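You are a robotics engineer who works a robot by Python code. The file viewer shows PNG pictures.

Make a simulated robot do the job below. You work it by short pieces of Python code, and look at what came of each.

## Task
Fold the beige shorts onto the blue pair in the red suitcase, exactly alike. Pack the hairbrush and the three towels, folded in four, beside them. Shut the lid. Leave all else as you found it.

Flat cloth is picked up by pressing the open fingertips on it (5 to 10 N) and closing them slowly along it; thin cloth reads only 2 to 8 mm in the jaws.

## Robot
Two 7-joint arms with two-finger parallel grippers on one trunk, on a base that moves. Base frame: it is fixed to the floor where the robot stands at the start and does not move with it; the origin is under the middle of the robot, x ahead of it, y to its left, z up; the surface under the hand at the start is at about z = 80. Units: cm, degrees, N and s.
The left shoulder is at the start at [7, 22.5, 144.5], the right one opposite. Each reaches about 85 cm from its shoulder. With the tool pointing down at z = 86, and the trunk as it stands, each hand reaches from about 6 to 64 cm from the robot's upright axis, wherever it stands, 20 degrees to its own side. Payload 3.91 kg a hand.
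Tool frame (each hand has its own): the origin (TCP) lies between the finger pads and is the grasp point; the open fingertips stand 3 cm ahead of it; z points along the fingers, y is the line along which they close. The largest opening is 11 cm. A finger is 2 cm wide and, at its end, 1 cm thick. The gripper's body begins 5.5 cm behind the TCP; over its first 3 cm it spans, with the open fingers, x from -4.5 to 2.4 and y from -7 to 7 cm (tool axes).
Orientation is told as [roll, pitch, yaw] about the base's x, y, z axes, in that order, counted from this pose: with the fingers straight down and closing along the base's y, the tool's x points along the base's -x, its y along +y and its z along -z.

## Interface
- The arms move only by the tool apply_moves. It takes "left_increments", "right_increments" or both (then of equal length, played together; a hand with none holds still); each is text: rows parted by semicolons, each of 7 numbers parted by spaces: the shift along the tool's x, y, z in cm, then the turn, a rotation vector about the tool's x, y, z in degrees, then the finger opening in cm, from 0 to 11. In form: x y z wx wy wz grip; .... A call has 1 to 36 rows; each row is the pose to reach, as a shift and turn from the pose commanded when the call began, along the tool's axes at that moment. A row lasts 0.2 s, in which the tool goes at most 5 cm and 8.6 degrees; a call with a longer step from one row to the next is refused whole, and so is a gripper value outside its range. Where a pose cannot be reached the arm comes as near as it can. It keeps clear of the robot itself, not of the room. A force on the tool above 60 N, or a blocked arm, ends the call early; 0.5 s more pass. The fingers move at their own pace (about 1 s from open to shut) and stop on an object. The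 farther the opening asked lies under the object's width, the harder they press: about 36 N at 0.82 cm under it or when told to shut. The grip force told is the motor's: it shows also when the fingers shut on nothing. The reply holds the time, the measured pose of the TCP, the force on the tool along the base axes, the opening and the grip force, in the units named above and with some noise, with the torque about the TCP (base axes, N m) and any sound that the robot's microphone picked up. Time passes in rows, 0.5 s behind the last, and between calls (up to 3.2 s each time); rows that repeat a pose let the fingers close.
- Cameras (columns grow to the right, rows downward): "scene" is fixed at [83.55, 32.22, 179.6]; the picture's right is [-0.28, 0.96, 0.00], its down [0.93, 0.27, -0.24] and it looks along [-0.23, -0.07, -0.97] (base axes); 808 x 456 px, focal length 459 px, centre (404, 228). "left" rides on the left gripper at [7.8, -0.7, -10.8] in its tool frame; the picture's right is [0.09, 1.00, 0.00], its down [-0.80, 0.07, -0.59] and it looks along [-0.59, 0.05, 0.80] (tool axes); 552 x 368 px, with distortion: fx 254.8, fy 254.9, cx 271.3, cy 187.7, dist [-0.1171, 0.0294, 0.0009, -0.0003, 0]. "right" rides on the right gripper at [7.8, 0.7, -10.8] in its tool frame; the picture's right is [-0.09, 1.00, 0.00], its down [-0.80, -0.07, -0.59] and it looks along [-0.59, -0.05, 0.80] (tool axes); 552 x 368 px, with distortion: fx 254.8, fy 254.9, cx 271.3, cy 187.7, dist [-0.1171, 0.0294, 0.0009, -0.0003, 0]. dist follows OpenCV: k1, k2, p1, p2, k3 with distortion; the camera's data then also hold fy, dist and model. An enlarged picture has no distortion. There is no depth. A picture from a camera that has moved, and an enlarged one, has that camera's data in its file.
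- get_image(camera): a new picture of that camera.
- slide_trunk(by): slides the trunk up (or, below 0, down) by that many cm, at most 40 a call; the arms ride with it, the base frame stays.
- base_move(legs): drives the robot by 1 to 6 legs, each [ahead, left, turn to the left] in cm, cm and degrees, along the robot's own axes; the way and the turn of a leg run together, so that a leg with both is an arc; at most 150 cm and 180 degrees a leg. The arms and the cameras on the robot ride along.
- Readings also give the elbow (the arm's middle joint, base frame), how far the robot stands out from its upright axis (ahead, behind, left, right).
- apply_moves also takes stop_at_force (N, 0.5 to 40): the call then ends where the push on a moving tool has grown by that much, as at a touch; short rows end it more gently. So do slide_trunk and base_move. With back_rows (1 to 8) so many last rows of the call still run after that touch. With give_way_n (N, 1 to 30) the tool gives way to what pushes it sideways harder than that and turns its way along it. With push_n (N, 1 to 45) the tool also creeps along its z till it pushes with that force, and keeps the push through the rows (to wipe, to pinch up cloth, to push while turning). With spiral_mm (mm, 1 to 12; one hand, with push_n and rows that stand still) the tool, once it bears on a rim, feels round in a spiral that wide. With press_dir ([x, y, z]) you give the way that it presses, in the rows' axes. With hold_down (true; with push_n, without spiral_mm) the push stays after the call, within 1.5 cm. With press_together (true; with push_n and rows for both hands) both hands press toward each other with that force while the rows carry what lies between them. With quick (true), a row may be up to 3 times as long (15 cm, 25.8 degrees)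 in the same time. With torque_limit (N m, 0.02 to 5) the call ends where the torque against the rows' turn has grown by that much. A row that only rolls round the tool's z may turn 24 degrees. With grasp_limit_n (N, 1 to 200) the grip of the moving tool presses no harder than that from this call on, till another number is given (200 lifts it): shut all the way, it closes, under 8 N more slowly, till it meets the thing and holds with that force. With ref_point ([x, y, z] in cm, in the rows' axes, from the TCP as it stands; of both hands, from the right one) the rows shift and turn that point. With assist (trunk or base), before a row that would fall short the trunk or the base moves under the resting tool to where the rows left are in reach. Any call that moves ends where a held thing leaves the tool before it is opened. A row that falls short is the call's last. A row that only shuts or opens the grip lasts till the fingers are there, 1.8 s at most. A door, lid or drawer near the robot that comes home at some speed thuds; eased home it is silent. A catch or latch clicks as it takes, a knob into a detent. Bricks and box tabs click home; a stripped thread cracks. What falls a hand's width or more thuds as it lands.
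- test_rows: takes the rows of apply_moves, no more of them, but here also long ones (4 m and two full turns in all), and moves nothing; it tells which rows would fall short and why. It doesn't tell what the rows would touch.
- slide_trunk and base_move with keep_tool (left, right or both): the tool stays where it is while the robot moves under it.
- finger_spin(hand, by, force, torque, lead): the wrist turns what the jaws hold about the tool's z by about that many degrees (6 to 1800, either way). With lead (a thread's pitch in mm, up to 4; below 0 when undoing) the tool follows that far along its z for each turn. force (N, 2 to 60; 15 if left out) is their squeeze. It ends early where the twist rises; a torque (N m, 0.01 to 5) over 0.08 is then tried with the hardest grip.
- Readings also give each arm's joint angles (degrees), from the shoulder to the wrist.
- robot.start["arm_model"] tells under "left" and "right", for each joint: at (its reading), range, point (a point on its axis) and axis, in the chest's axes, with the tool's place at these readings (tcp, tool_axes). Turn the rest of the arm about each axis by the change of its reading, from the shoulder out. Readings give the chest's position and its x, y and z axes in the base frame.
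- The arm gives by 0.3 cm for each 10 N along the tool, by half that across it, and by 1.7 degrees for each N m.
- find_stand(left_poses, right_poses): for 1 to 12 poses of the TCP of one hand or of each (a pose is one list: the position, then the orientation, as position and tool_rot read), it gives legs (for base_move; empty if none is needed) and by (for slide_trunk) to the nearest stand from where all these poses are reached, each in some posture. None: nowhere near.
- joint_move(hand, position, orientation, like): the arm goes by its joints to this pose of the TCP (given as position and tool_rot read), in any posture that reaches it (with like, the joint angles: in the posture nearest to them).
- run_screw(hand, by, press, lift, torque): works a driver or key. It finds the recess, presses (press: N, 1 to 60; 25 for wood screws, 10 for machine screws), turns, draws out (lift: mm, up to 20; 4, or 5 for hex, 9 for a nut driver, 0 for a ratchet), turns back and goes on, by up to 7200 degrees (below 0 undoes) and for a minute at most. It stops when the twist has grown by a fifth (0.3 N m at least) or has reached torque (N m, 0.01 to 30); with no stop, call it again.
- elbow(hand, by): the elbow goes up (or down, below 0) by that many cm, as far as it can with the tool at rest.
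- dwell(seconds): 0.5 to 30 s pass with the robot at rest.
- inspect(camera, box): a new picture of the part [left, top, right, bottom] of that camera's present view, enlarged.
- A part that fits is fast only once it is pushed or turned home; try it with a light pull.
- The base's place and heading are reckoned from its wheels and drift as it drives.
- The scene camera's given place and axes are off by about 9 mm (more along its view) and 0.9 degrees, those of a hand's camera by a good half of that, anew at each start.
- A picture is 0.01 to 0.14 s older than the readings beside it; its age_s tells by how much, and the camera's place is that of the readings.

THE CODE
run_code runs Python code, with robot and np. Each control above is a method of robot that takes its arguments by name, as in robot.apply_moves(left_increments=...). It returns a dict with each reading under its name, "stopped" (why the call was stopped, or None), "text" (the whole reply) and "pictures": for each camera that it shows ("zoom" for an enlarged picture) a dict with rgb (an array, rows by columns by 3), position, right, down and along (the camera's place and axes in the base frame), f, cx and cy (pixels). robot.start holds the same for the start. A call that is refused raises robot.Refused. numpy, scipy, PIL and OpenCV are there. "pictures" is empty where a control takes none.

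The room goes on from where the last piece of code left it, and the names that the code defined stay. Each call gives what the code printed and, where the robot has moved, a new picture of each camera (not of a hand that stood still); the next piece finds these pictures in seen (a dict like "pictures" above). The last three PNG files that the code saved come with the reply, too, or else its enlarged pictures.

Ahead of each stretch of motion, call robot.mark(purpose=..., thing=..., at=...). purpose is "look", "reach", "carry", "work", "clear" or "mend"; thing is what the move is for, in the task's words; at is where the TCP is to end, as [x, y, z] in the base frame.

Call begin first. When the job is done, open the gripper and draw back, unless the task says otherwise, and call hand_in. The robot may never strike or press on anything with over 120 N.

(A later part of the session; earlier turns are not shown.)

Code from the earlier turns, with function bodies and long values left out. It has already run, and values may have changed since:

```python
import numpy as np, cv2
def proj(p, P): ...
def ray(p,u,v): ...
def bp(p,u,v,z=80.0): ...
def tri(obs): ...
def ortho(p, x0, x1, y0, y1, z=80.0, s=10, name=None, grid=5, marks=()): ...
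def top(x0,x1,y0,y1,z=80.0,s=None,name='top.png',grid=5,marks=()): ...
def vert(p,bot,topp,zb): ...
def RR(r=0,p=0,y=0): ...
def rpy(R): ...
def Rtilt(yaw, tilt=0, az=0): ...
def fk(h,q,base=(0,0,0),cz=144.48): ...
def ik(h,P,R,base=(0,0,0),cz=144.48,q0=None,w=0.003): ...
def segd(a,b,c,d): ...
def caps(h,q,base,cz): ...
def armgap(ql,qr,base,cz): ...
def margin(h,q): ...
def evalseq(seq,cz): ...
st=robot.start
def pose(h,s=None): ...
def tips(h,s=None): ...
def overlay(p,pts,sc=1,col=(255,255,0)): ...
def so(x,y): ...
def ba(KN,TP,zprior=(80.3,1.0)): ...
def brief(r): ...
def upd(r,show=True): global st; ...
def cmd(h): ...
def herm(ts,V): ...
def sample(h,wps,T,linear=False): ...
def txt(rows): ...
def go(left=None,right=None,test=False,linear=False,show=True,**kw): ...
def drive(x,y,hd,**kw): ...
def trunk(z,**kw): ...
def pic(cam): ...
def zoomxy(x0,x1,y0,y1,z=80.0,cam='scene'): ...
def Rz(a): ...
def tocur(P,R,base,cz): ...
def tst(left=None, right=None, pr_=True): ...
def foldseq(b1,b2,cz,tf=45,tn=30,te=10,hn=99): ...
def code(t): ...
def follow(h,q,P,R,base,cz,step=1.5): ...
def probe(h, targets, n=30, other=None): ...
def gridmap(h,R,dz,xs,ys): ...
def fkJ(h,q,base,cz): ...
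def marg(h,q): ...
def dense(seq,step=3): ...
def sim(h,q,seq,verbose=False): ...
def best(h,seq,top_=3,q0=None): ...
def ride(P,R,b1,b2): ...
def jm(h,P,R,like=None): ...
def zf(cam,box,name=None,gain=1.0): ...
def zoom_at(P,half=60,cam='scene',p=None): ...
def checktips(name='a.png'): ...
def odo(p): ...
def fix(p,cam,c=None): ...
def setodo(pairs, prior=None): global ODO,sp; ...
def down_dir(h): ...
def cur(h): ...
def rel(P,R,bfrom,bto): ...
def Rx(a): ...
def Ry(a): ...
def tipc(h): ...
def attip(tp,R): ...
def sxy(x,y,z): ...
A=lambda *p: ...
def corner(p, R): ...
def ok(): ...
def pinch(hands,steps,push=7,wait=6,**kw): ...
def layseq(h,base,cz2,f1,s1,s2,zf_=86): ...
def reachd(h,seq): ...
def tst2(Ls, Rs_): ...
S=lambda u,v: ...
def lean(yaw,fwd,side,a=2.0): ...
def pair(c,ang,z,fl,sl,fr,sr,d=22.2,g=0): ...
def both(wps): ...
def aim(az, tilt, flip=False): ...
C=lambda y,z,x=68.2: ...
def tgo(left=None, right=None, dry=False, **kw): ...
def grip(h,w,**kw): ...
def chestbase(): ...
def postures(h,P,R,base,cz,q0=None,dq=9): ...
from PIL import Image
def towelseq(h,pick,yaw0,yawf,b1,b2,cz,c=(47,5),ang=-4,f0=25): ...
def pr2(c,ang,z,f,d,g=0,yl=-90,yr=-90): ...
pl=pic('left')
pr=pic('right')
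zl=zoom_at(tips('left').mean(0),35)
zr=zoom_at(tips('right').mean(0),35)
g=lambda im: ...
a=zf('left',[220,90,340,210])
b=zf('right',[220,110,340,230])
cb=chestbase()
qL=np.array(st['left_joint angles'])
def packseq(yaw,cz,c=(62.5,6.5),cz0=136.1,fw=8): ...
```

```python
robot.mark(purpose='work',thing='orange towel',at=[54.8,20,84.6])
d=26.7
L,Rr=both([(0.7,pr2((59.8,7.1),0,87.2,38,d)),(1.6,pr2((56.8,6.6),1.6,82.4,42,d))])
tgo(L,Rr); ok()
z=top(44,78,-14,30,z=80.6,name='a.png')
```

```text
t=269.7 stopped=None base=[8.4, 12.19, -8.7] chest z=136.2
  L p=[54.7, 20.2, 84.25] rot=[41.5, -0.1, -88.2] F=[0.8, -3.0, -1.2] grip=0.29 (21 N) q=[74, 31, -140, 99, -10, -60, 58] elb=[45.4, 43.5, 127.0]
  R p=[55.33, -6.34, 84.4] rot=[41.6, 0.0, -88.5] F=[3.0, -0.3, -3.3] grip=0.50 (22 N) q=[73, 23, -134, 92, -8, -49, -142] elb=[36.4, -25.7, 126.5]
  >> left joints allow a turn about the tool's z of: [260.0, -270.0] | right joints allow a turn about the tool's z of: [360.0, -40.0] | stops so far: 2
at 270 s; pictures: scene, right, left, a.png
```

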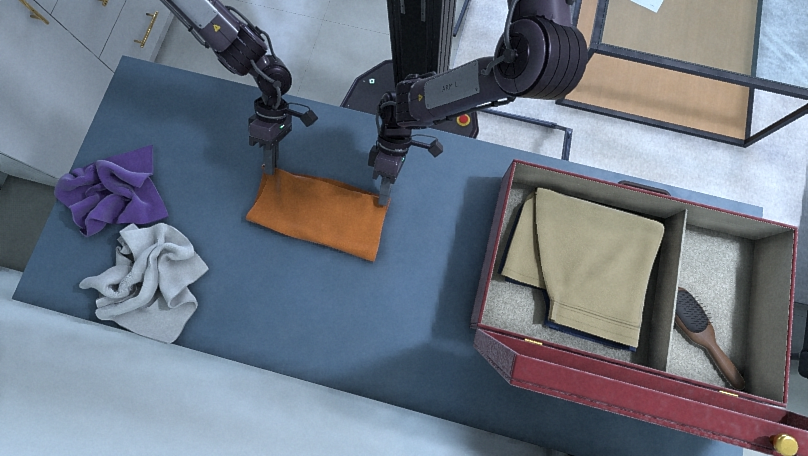

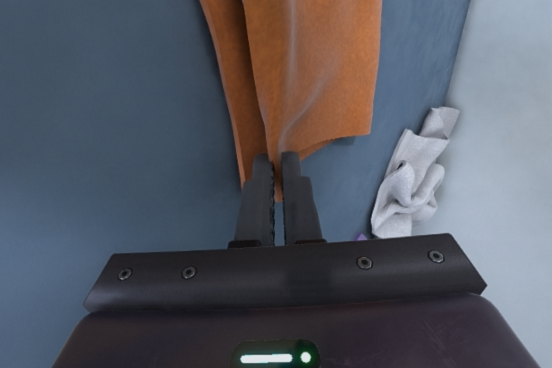

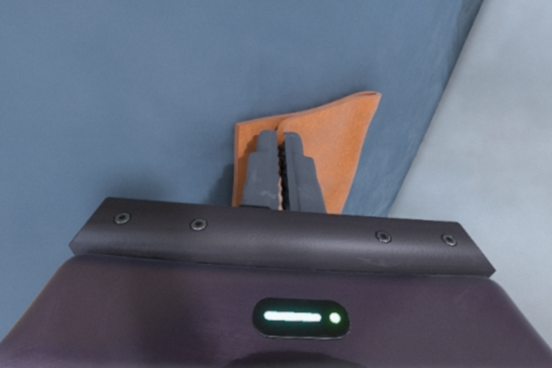

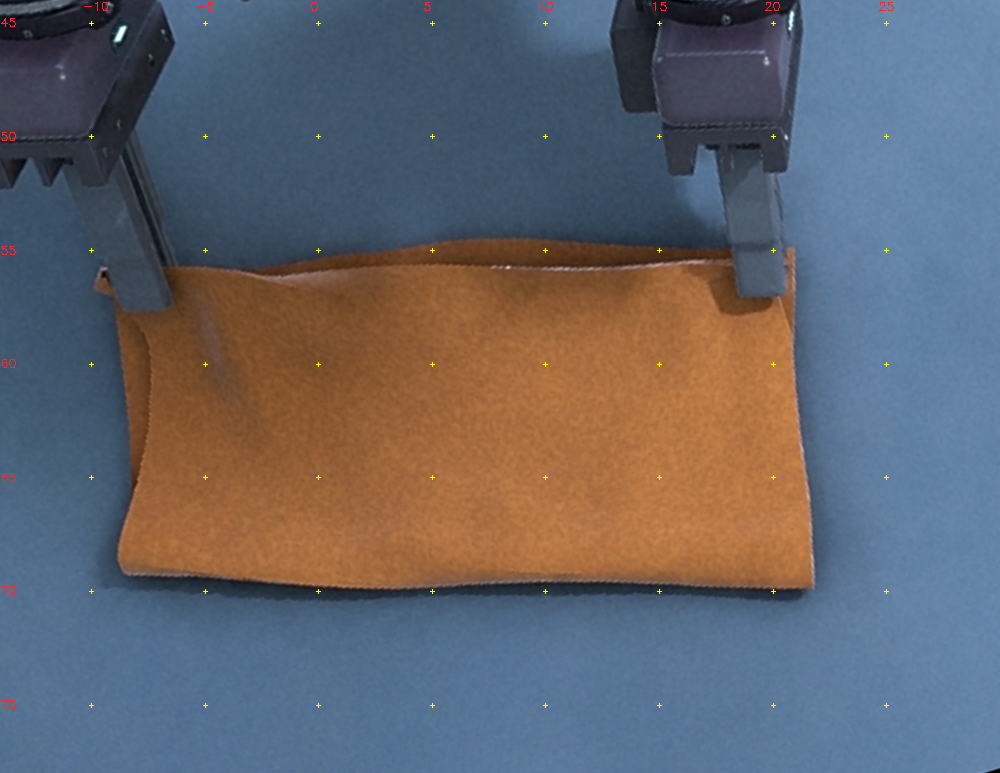

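```python
robot.mark(purpose='clear',thing='orange towel',at=[51,20,86])
L,Rr=both([(0.4,pr2((56.3,6.6),1.6,82.3,42,d,0)),(1.0,pr2((56.2,6.6),1.6,82.4,42,d,2.6)),(1.4,pr2((56.0,6.6),1.6,82.4,42,d,2.6)),(2.2,pr2((52.3,6.5),1.6,83.4,40,d,2.6))])
tgo(L,Rr); ok()
robot.mark(purpose='reach',thing='orange towel',at=[62.3,6.7,92])
RL=Rtilt(-180+1.0)
tgo([(1.0,[53.5,16,92],lean(-118,25,0,0),3.6),(3.0,[61.5,6.9,91.5],RL,4.6)],[(1.0,[49,-11,93],lean(-95,30,0,0),3.2),(3.0,[48,-24,103],lean(-115,15,0,-10),3.5)]); ok()
z=top(44,78,-14,30,z=80.6,name='a.png')
```

```text
t=273.8 stopped=None base=[8.4, 12.19, -8.7] chest z=136.2
  L p=[50.26, 20.13, 85.27] rot=[39.7, -0.2, -88.0] F=[-0.9, -0.4, -2.8] grip=2.63 (0 N) q=[74, 32, -140, 107, -11, -64, 59] elb=[45.1, 44.4, 127.0]
  R p=[50.89, -6.34, 85.47] rot=[40.2, 0.0, -88.1] F=[1.4, -0.6, -2.6] grip=2.59 (0 N) q=[75, 27, -136, 101, -7, -54, -143] elb=[35.7, -27.3, 127.2]
  >> left joints allow a turn about the tool's z of: [270.0, -270.0] | right joints allow a turn about the tool's z of: [360.0, -30.0] | stops so far: 2
t=277.5 stopped=None base=[8.4, 12.19, -8.7] chest z=136.2
  L p=[61.87, 7.1, 91.21] rot=[0.3, -0.2, -178.9] F=[0.8, -0.4, -0.8] grip=4.54 (0 N) q=[82, 10, -116, 64, -60, 5, -24] elb=[48.2, 32.3, 130.6]
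  R p=[48.15, -23.61, 102.65] rot=[13.5, 6.4, -124.1] F=[1.5, -0.8, -3.4] grip=3.53 (0 N) q=[96, 62, -111, 119, -67, -18, -101] elb=[23.2, -39.0, 136.7]
  >> left joints allow a turn about the tool's z of: [170.0, -330.0] | right joints allow a turn about the tool's z of: [280.0, -60.0] | stops so far: 2
at 277 s; pictures: scene, right, left, a.png
```

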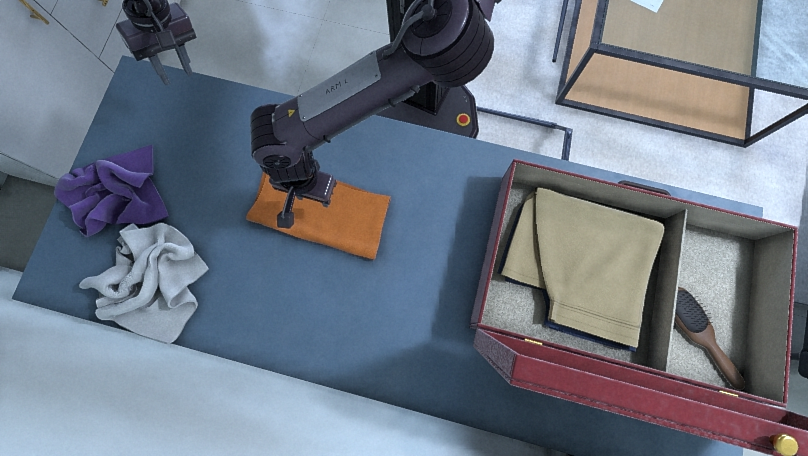

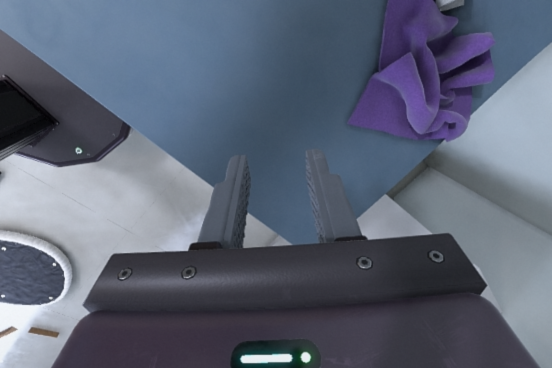

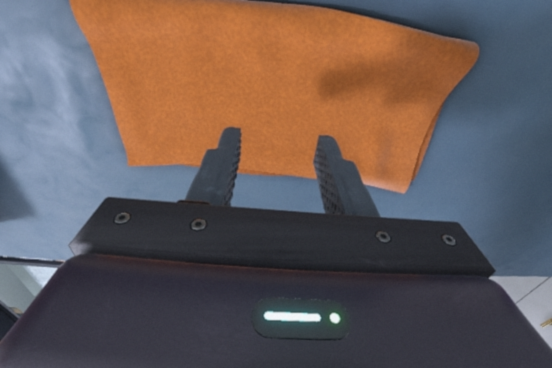

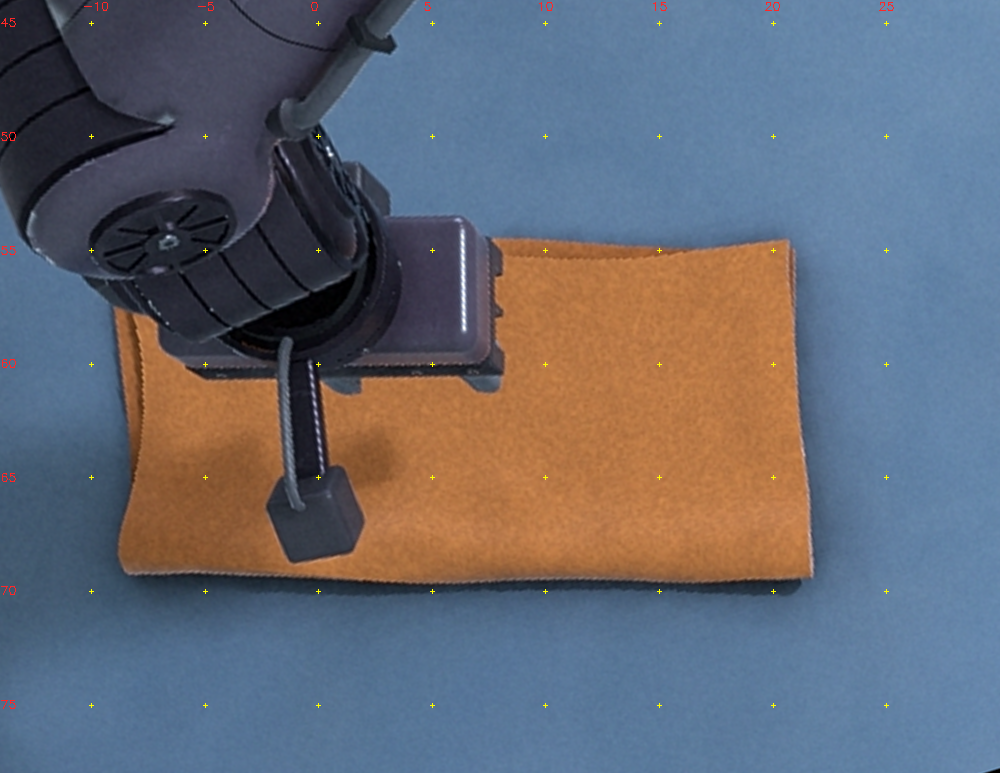

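```python
pl=pic('left')
for uv,z in (((128,166),80.6),((405,193),80.7),((478,44),81),((72,2),81),((265,172),80.4),((300,5),81.2)): print(bp(pl,*uv,z).round(2))
robot.mark(purpose='reach',thing='orange towel',at=[62.5,6.8,83.7])
RL=Rtilt(-180+0.5)
tgo([(1.4,[62.4,6.75,84.0],RL,5.0)]); ok()
pinch(['left'],[3.7,2.5,1.3,0],wait=5,grasp_limit_n=28)
```

```text
[54.39 21.74 80.6 ]
[54.37 -7.92 80.7 ]
[69.39 -7.72 81.  ]
[68.64 22.97 81.  ]
[55.07  7.58 80.4 ]
[69.75  6.55 81.2 ]
t=279.1 stopped=None base=[8.4, 12.19, -8.7] chest z=136.2
  L p=[62.72, 7.02, 83.78] rot=[0.4, -0.3, -179.1] F=[-0.9, -1.1, 3.3] grip=4.82 (0 N) q=[72, 2, -120, 45, -54, 9, -30] elb=[46.4, 28.2, 125.6]
  R p=[48.13, -23.55, 102.69] rot=[13.6, 6.3, -124.0] F=[1.4, -1.4, -3.3] grip=3.53 (0 N) q=[96, 62, -111, 119, -67, -18, -101] elb=[23.2, -39.0, 136.7]
  >> left joints allow a turn about the tool's z of: [160.0, -320.0] | stops so far: 2
t=282.7 stopped=None base=[8.4, 12.19, -8.7] chest z=136.2
  L p=[62.81, 6.86, 83.75] rot=[0.2, -0.1, -179.5] F=[0.5, -1.4, 6.0] grip=1.04 (20 N) q=[72, 1, -120, 44, -54, 9, -30] elb=[46.3, 27.8, 125.5]
  R p=[48.13, -23.56, 102.66] rot=[13.5, 6.3, -124.0] F=[1.4, -0.6, -3.1] grip=3.53 (0 N) q=[96, 62, -111, 118, -67, -18, -101] elb=[23.3, -39.0, 136.7]
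  >> left joints allow a turn about the tool's z of: [160.0, -320.0] | stops so far: 2
at 283 s; pictures: scene, left
```

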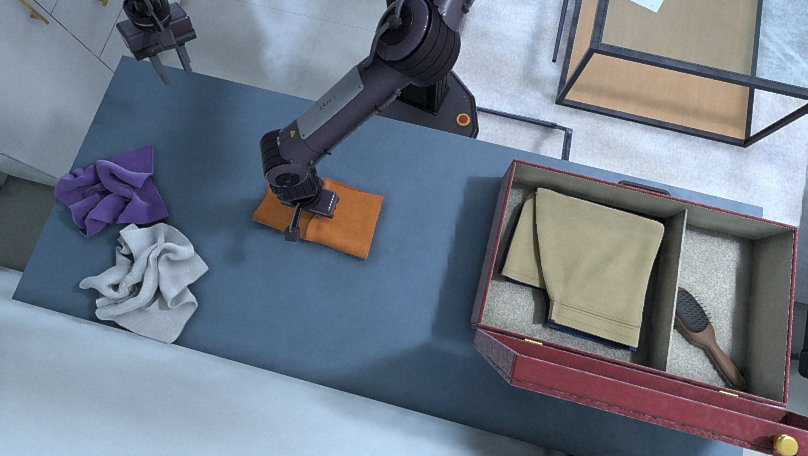

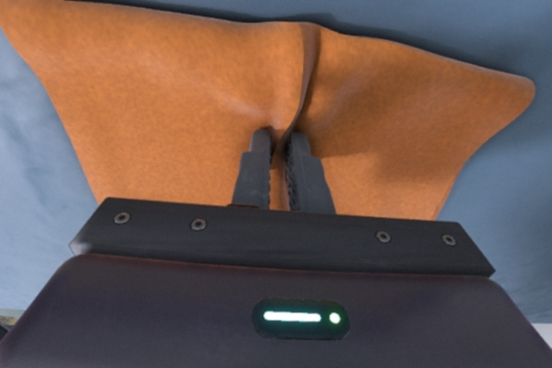

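```python
robot.mark(purpose='carry',thing='orange towel',at=[65,28,110])
E=lambda tp,f,s,g=0,yaw=-180:(attip(tp,lean(yaw,f,s)),lean(yaw,f,s),g)
tgo([(1.0,)+E([62.7,6.9,89],0,0),(1.9,)+E([63.2,9,99],4,0),(3.4,)+E([66,28,108],12,5)]); ok()
z=zoom_at(tipc('left')-[0,0,7],80); Image.fromarray((255*(z['rgb']/255.)**0.7).astype(np.uint8)).save('a.png')
```

```text
t=287.2 stopped=None base=[8.4, 12.19, -8.7] chest z=136.2
  L p=[65.28, 28.02, 110.51] rot=[-5.0, 11.9, -177.6] F=[0.9, -1.6, -1.6] grip=0.83 (26 N) q=[110, 48, -118, 97, -72, -1, -30] elb=[42.1, 50.9, 142.2]
  R p=[48.18, -23.54, 102.66] rot=[13.5, 6.3, -124.0] F=[2.5, -0.7, -2.5] grip=3.53 (0 N) q=[96, 63, -111, 118, -67, -18, -101] elb=[23.1, -39.0, 136.7]
  >> left joints allow a turn about the tool's z of: [150.0, -200.0] | stops so far: 2
at 288 s; pictures: scene, left, a.png
```

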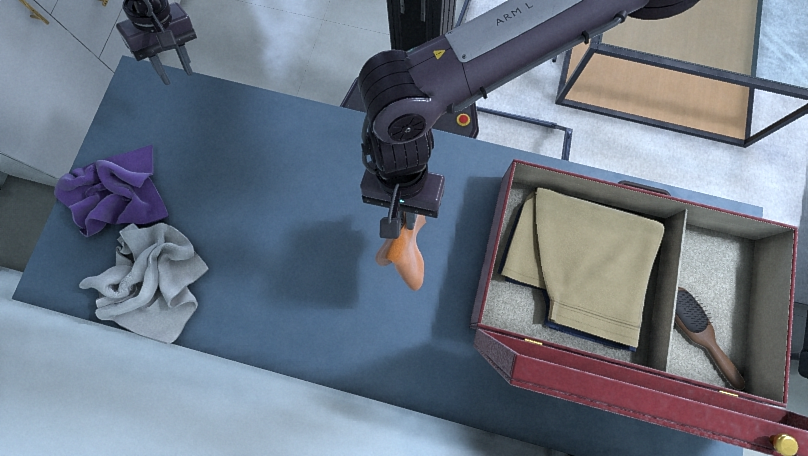

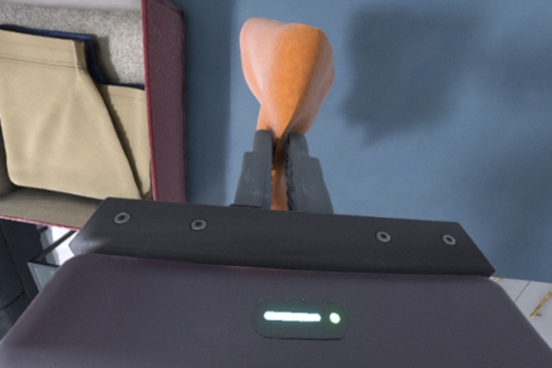

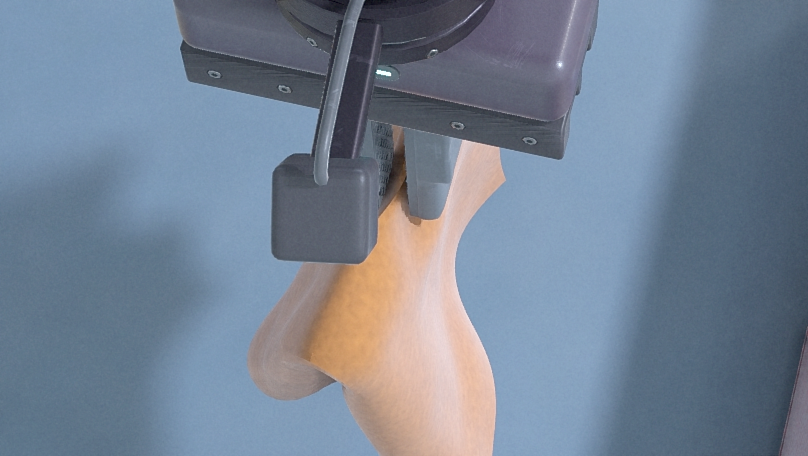

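```python
z=zf('scene',[325,200,495,296],'a.png',1.3)
top(36,80,72,108,z=80.6,name='b.png',grid=2)
top(36,80,72,108,z=91,name='c.png',grid=2)
```

```text
at 288 s; pictures: a.png, b.png, c.png
```

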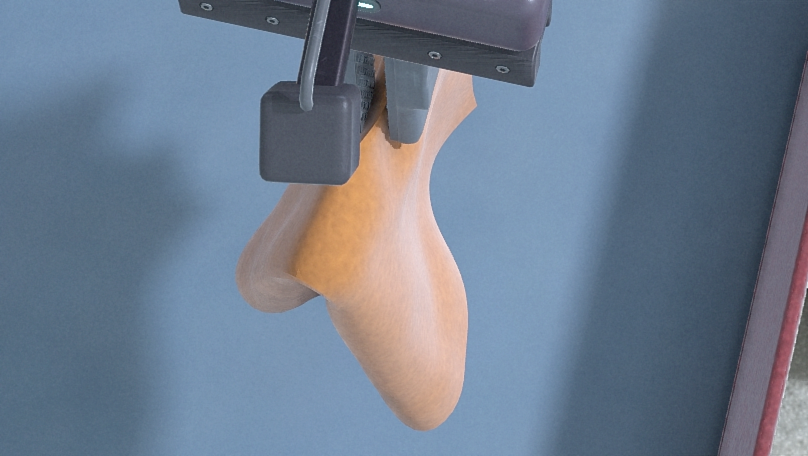

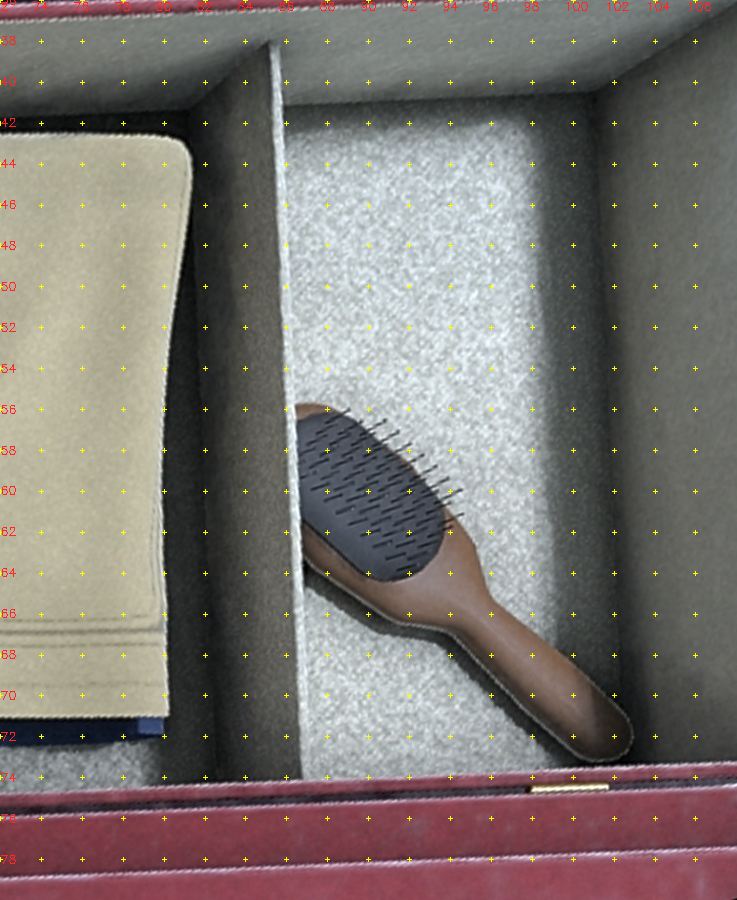

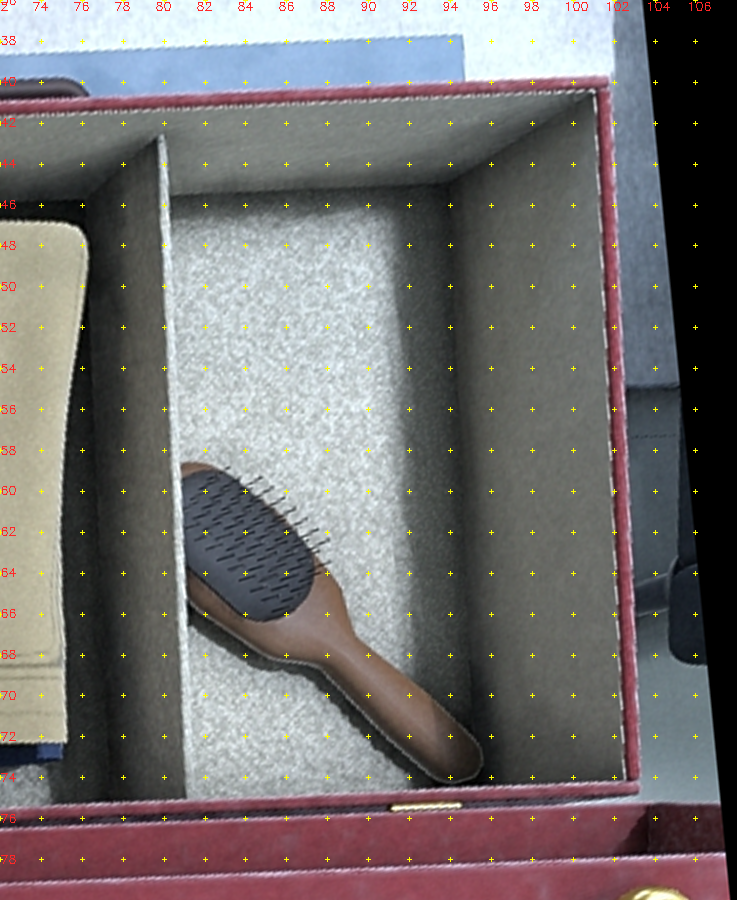

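```python
robot.mark(purpose='carry',thing='orange towel',at=[49,92,111])
tgo([(1.7,)+E([59,65,109.5],13,22),(3.6,)+E([49.3,94,109],5,42)]); ok()
z=zoom_at(tipc('left')-[0,0,9],80); Image.fromarray((255*(z['rgb']/255.)**0.7).astype(np.uint8)).save('a.png')
```

```text
t=293.3 stopped=None base=[8.4, 12.19, -8.7] chest z=136.2
  L p=[48.89, 92.4, 110.69] rot=[-41.6, 5.4, -177.9] F=[2.4, -2.5, -2.3] grip=0.76 (25 N) q=[105, 90, -123, 48, -52, -21, -121] elb=[24.8, 62.7, 135.2]
  R p=[48.17, -23.51, 102.66] rot=[13.5, 6.3, -124.0] F=[1.9, 0.1, -1.0] grip=3.53 (0 N) q=[96, 63, -111, 118, -67, -18, -102] elb=[23.1, -39.1, 136.7]
  >> left joints allow a turn about the tool's z of: [50.0, -350.0] | stops so far: 2
at 294 s; pictures: scene, left, a.png
```

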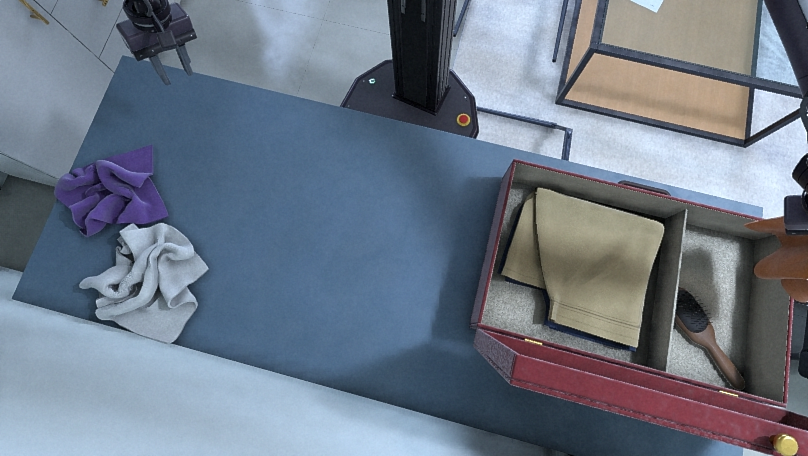

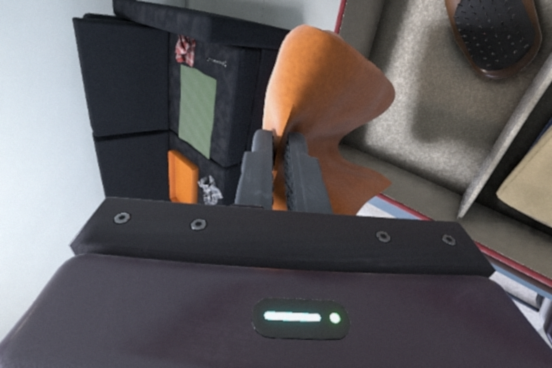

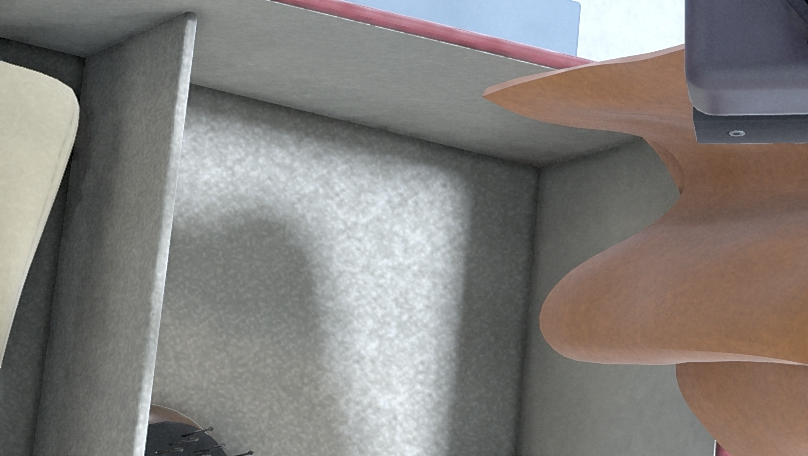

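```python
ps=pic('scene'); pl=pic('left')
zs=zf('scene',[680,190,808,320],'a.png',1.3)
zl=zf('left',[230,0,460,230],'b.png',1.3)
print(zs['rgb'].shape,zl['rgb'].shape)
print(tri([(ps,745.5,224),(pl,392,183)]), tri([(ps,754,270),(pl,395,95)]), tipc('left'))
```

```text
(456, 808, 3) (372, 552, 3)
(array([44.00498069, 89.4923078 , 94.25784566]), [np.float64(0.28180103715490445), np.float64(0.281801037154903)]) (array([52.10472335, 92.85871534, 93.49908962]), [np.float64(0.19105082978134333), np.float64(0.19105082978133364)]) [ 49.0279941   94.39817724 108.45656199]
at 294 s; pictures: a.png, b.png
```

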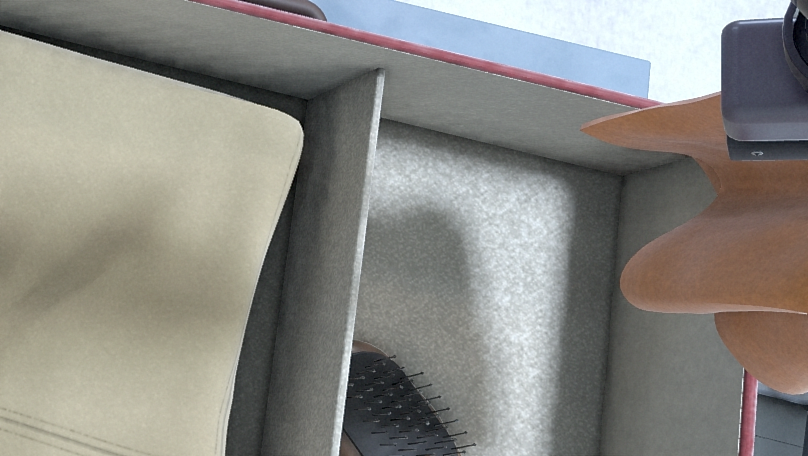

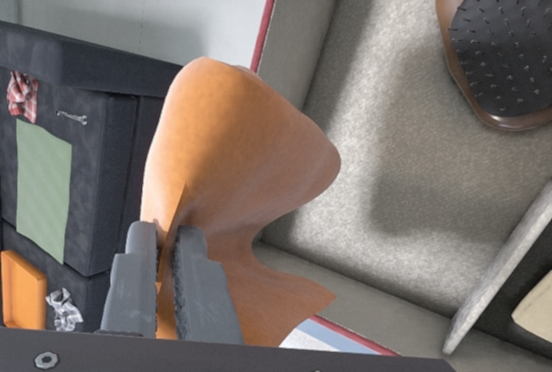

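```python
cb=chestbase()
def RS(side,turn=0,fwd=0): return Rz(2-turn)@Ry(-fwd)@Rx(side)@Rtilt(-180)
def S(tp,side,turn=0,fwd=0,g=0): R=RS(side,turn,fwd); return (attip(tp,R),R,g)
cz0=st['chest position'][2]
for dz in (14,):
    seq=[cur('left')[:2]+(cb,cz0),S([49.5,104.5,98+dz],68,12)[:2]+(cb,cz0),S([49.5,104.5,98],68,12)[:2]+(cb,cz0-dz)]+[e[:2]+(cb,cz0-dz) for e in (S([49.3,99,93.5],60,5),S([49,93,89],45,0,3),S([49,87.5,85.3],28,0,5),S([49,86.8,83.8],22,0,5),S([49,86.8,92],25,0,8))]
    print(sim('left',np.array(st['left_joint angles']),seq,True)[0])
    tst2(seq[1:],None)
# what lies beyond the rim
Image.fromarray((255*(pl['rgb']/255.)**0.6).astype(np.uint8)).resize((1104,736)).save('a.png')
for z in (40,60,80): print(z,bp(pl,285,38,z).round(0),bp(pl,230,55,z).round(0),bp(pl,240,170,z).round(0))
print(pl['position'])
```

```text
[ 48.9  92.4 110.7] [ 107.   91. -120.   46.  -53.  -24. -124.] 27 j3 elb [ 24.  59. 136.]
     [ 49.  101.8 113.1] [  90.   84. -134.   35.  -20.  -21. -126.] 13 j3 elb [ 27.  58. 135.]
     [ 49.  101.8  99.1] [  90.   84. -134.   35.  -20.  -21. -126.] 13 j3 elb [ 27.  58. 121.]
     [49.2 96.4 95. ] [  94.   85. -131.   44.  -35.  -28. -119.] 16 j3 elb [ 27.  58. 121.]
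     [49.  90.9 91.1] [  96.   86. -127.   49.  -47.  -21. -111.] 20 j3 elb [ 26.  58. 121.]
     [48.8 86.1 87.9] [  97.   88. -126.   51.  -53.   -7. -110.] 21 j3 elb [ 25.  58. 121.]
     [48.8 85.7 86.6] [  94.   85. -128.   45.  -51.    5. -109.] 19 j3 elb [ 27.  58. 121.]
     [48.7 85.5 94.7] [ 111.   96. -114.   55.  -66.  -17. -122.] 18 j5 elb [ 21.  59. 121.]
(12.6, 'j3', '9/22')
every row is in reach
40 [ 52. 151.  40.] [ 41. 179.  40.] [-10. 163.  40.]
60 [ 53. 135.  60.] [ 44. 156.  60.] [  6. 144.  60.]
80 [ 54. 118.  80.] [ 48. 133.  80.] [ 23. 125.  80.]
[ 55.65191524  86.05408064 120.13446863]
at 294 s; pictures: scene, a.png
```

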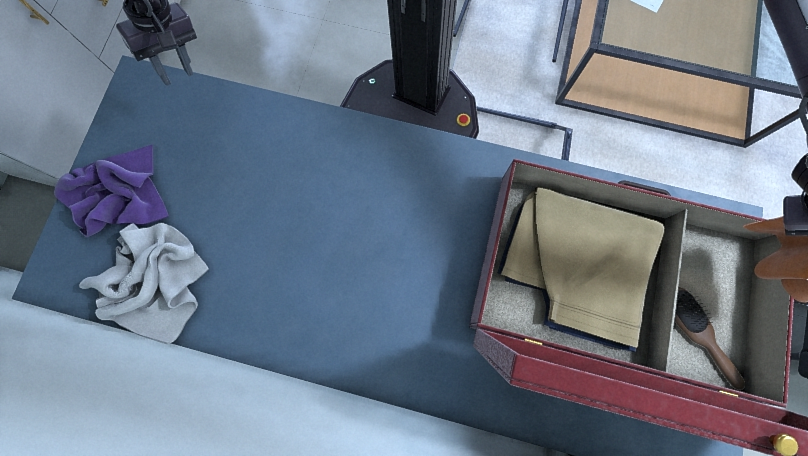

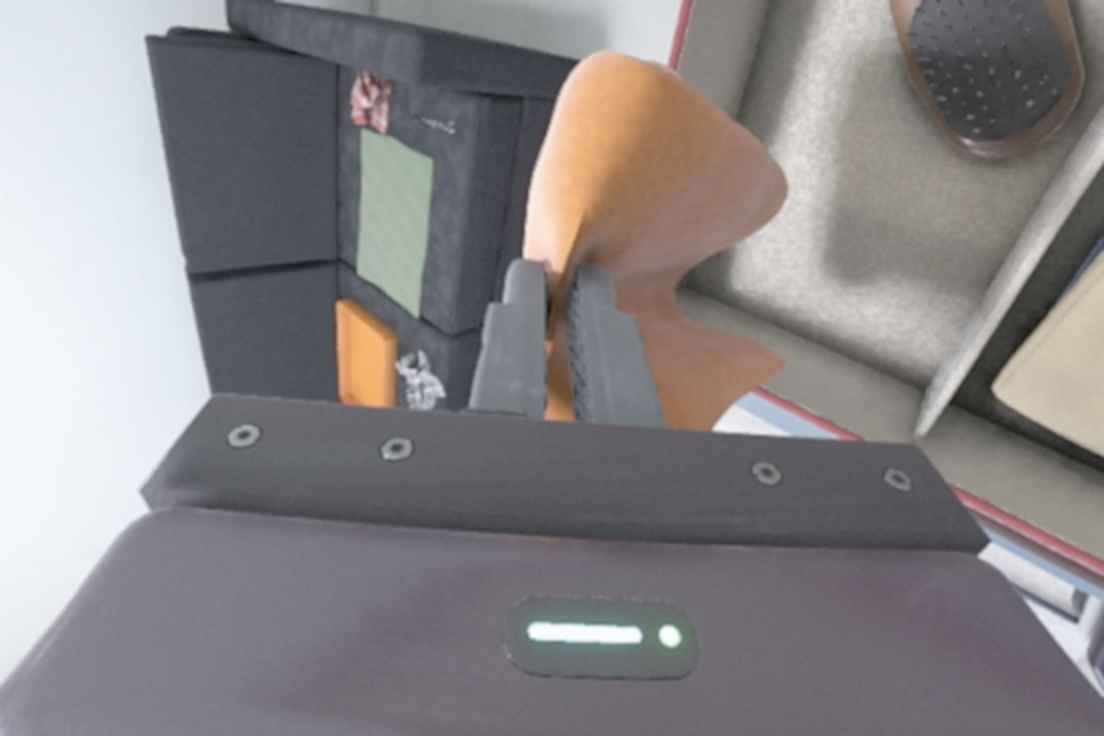

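```python
robot.mark(purpose='carry',thing='orange towel',at=[49,103,113])
tgo([(1.8,)+S([49.5,105.5,112],68,8)]); ok()
zl=zf('left',[230,0,552,260],'a.png',1.4)
```

```text
t=296.3 stopped=None base=[8.4, 12.19, -8.7] chest z=136.2
  L p=[48.29, 103.35, 115.14] rot=[-69.4, 0.3, 174.6] F=[0.3, -1.7, -3.0] grip=0.72 (29 N) q=[79, 78, -130, 26, -24, -17, -116] elb=[30.0, 60.9, 133.1]
  R p=[48.18, -23.51, 102.65] rot=[13.5, 6.3, -124.0] F=[2.4, 0.1, -1.3] grip=3.53 (0 N) q=[96, 63, -111, 118, -67, -18, -102] elb=[23.0, -39.1, 136.7]
  >> left hand out of reach, approached as far as the arm can: row 9 (row 9: the arm is stretched; short by 0.4 cm and 0.0 degrees) | left joints allow a turn about the tool's z of: [30.0, -310.0] | stops so far: 2
Traceback (most recent call last):
  File "code130", line 2, in <module>
    tgo([(1.8,)+S([49.5,105.5,112],68,8)]); ok()
                                            ~~^^
  File "code54", line 3, in ok
    if st['stopped'] is not None or 'out of reach' in st['text'] or 'cut short' in st['text']: raise RuntimeError('stopped: %s'%st['stopped'])
                                                                                               ^^^^^^^^^^^^^^^^^^^^^^^^^^^^^^^^^^^^^^^^^^^^^^^
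RuntimeError: stopped: None
at 297 s; pictures: scene, left
```

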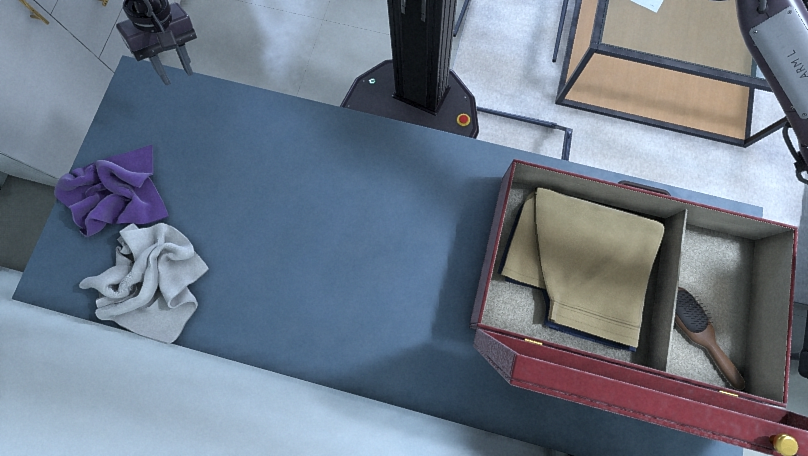

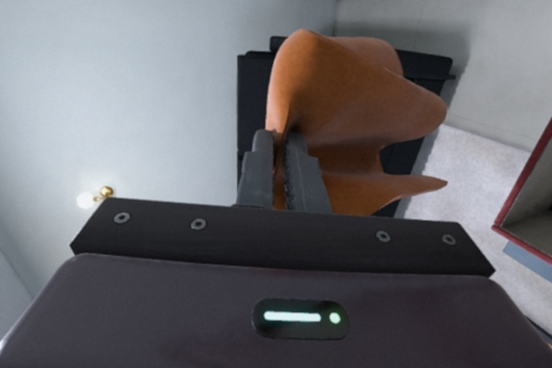

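```python
pl=pic('left'); tp=tipc('left'); print(tp)
def onsphere(p,u,v,c,r):
    d=ray(p,u,v); o=p['position']-c; b=o@d; t=-b+np.sqrt(b*b-o@o+r*r); return p['position']+t*d
print(onsphere(pl,447,182,tp,15.8).round(1),onsphere(pl,446,110,tp,15.4).round(1),onsphere(pl,380,160,tp,14).round(1),onsphere(pl,390,45,tp,15.4).round(1))
zl=zf('left',[230,0,552,260],'a.png',1.4)
print(st['chest position'],st['chest axes'])
```

```text
[ 48.55977512 106.1451957  114.08448952]
[ 46.4 102.3  98.9] [ 51.6 104.3  99.1] [ 45.8 108.2 100.5] [ 55.7 109.7 100.9]
[8.09, 8.24, 136.16] [[0.9884, -0.1517, -0.0031], [0.1518, 0.988, 0.0281], [-0.0012, -0.0283, 0.9996]]
at 301 s; pictures: a.png
```

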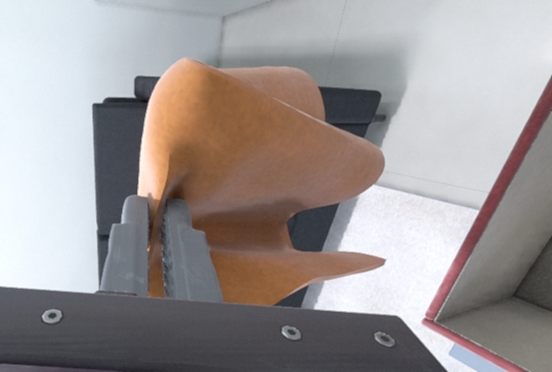

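```python
cb=chestbase(); cz=121
W=[S([49.5,108,108],70,20),S([49.5,106.6,101],69,18),S([49.4,104.3,95.8],66,12),S([49.2,100,93.3],60,5),S([49,93,89],45,0,3),S([49,87.5,85.3],28,0,5)]
seq=[cur('left')[:2]+(cb,136.2),cur('left')[:2]+(cb,cz)]+[e[:2]+(cb,cz) for e in W]
print(sim('left',np.array(st['left_joint angles']),seq,True)[0])
tst2(seq[1:],None)
```

```text
[ 48.3 103.4 115.1] [  83.   79. -131.   24.  -24.  -17. -120.] 14 j4 elb [ 29.  57. 134.]
     [ 48.3 103.4 115.1] [  97.   83. -133.   29.  -25.  -22. -131.] 14 j3 elb [ 27.  58. 133.]
     [ 48.3 103.4 115.1] [ 110.   87. -133.   33.  -25.  -27. -143.] 14 j3 elb [ 26.  58. 131.]
     [ 48.3 103.4 115.1] [ 119.   90. -129.   35.  -25.  -32. -155.] 17 j7 elb [ 24.  59. 128.]
     [ 48.3 103.4 115.1] [ 124.   92. -124.   37.  -24.  -36. -165.] 7 j7 elb [ 23.  59. 125.]
     [ 48.3 103.4 115.1] [ 123.   93. -115.   38.  -24.  -39. -172.] 0 j7 elb [ 23.  59. 123.]
     [ 48.3 103.4 115.1] [  86.   92.  -76.   37.  -26.  -39. -172.] -10 reach elb [ 23.  59. 122.]
     [ 48.6 105.3 109. ] [  77.   92.  -89.   31.  -19.  -15. -163.] 9 j7 elb [ 23.  59. 121.]
     [ 48.7 103.9 102.1] [  69.   89. -100.   33.  -15.  -16. -144.] 23 j4 elb [ 24.  59. 120.]
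     [ 48.9 101.6  97. ] [  65.   85. -102.   33.  -21.  -21. -133.] 23 j4 elb [ 26.  58. 119.]
     [49.1 97.4 94.8] [  69.   86.  -99.   41.  -34.  -29. -127.] 31 j4 elb [ 26.  58. 119.]
     [49.  90.9 91.1] [  71.   88.  -95.   50.  -49.  -25. -116.] 35 j5 elb [ 25.  58. 120.]
     [48.8 86.1 87.9] [  71.   90.  -95.   52.  -55.   -9. -113.] 29 j5 elb [ 24.  59. 120.]
(-10.4, 'reach', '6/22')
every row is in reach
at 301 s; pictures: scene, left
```

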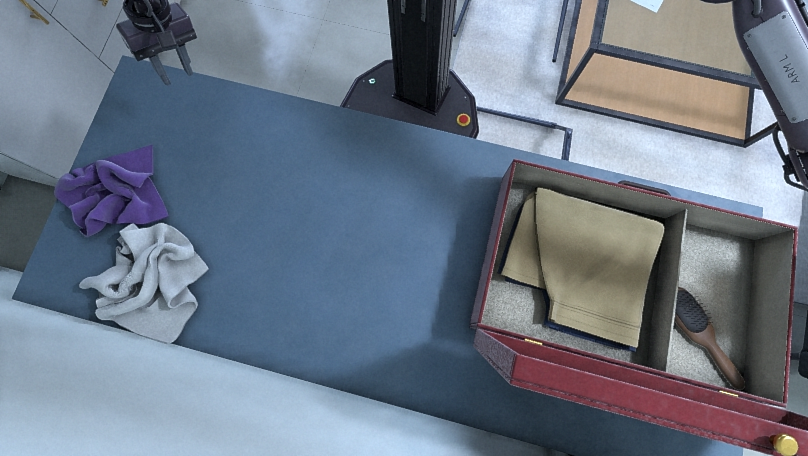

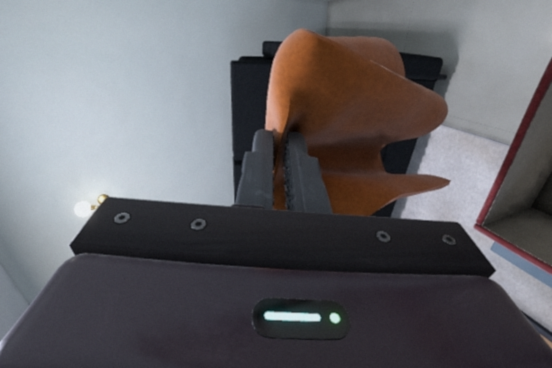

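```python
trunk(121.5,keep_tool='left')
pl=pic('left'); tp=tipc('left'); print(tp)
print(onsphere(pl,449,182,tp,15.8).round(1))
```

```text
t=303.4 stopped=None base=[8.4, 12.19, -8.7] chest z=121.6
  L p=[49.14, 102.72, 113.21] rot=[-68.2, -0.5, 174.1] F=[1.3, -0.9, -3.3] grip=0.72 (29 N) q=[111, 94, -108, 41, -29, -38, -166] elb=[23.3, 62.9, 120.6]
  R p=[48.2, -23.5, 88.06] rot=[13.4, 6.2, -124.1] F=[1.4, -0.1, -1.1] grip=3.53 (0 N) q=[96, 63, -111, 118, -67, -18, -102] elb=[22.8, -39.2, 122.1]
  >> stops so far: 2
[ 49.41665348 105.49170178 112.09593891]
[ 46.  103.1  96.9]
at 304 s; pictures: scene, right, left
```

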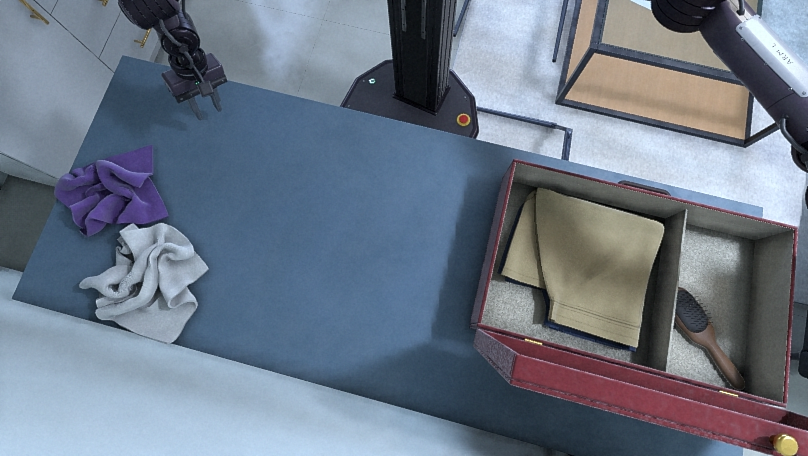

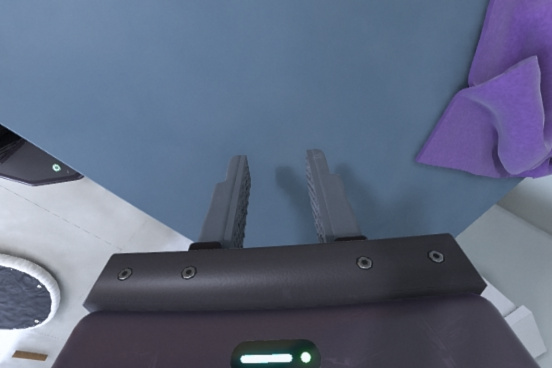

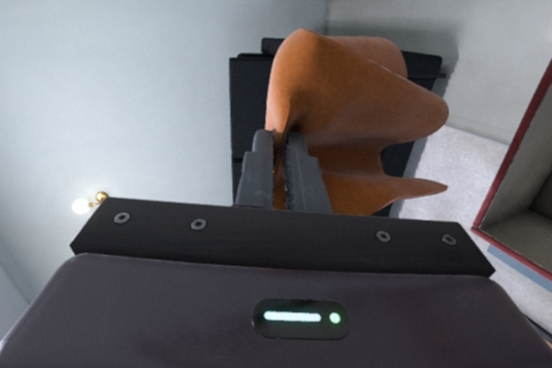

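```python
print(bp(pl,472,231,91).round(1),bp(pl,550,60,91).round(1))
robot.mark(purpose='carry',thing='orange towel',at=[49,92,91.5])
tgo([(0.7,)+S([49.5,106.5,107],69,13),(1.3,)+S([49.5,106,101],68,14),(2.0,)+S([49.4,104,95.8],66,11),(2.8,)+S([49.2,100,93.3],60,5),(4.0,)+S([49,94,89.8],47,0,3)]); ok()
z=zoom_at([49,97,88],70); Image.fromarray((255*(z['rgb']/255.)**0.7).astype(np.uint8)).save('a.png')
```

```text
[ 39.9 101.7  91. ] [ 56.  102.7  91. ]
t=309.7 stopped=None base=[8.4, 12.19, -8.7] chest z=121.5
  L p=[49.08, 91.6, 91.72] rot=[-47.2, 3.2, -178.4] F=[2.9, -1.0, -2.6] grip=0.68 (29 N) q=[85, 88, -116, 52, -46, -24, -111] elb=[26.1, 62.4, 120.0]
  R p=[48.17, -23.5, 88.01] rot=[13.4, 6.3, -124.0] F=[0.4, 0.1, -3.5] grip=3.53 (0 N) q=[96, 63, -111, 118, -67, -18, -102] elb=[22.8, -39.2, 122.0]
  >> left joints allow a turn about the tool's z of: [60.0, -360.0] | stops so far: 2
at 310 s; pictures: scene, left, a.png
```

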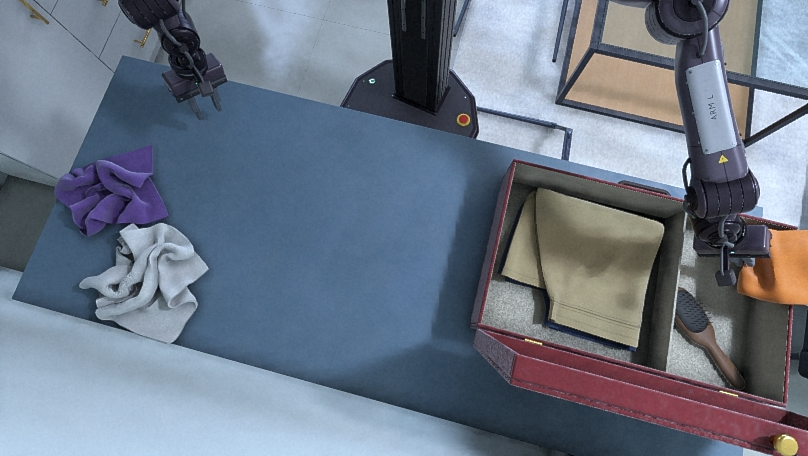

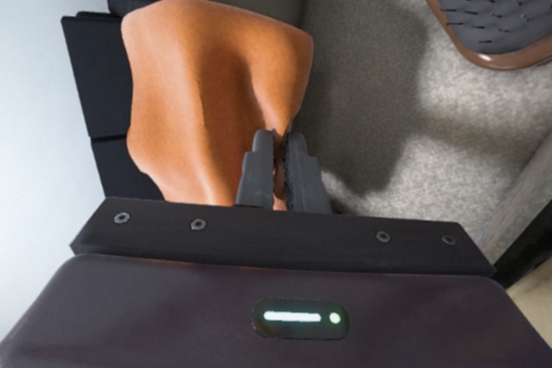

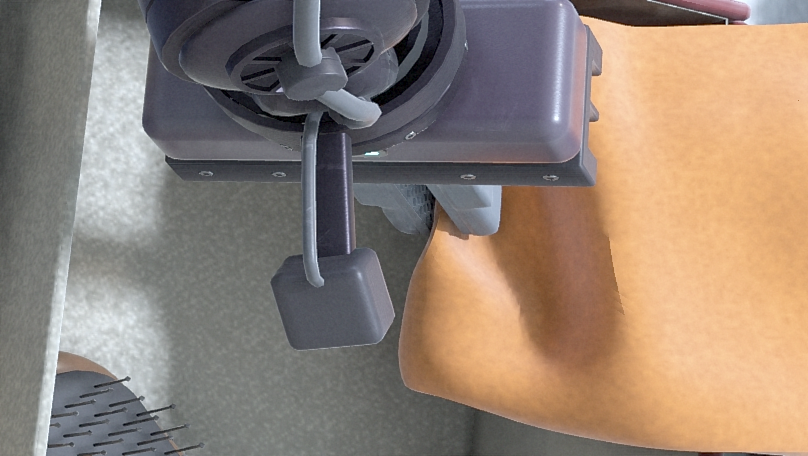

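```python
z=zf('scene',[690,190,808,330])
ortho(z,36,64,80,108,92,30,'a.png',2)
zl=zf('left',[60,0,380,230],'b.png',1.0)
```

```text
at 310 s; pictures: a.png, b.png
```

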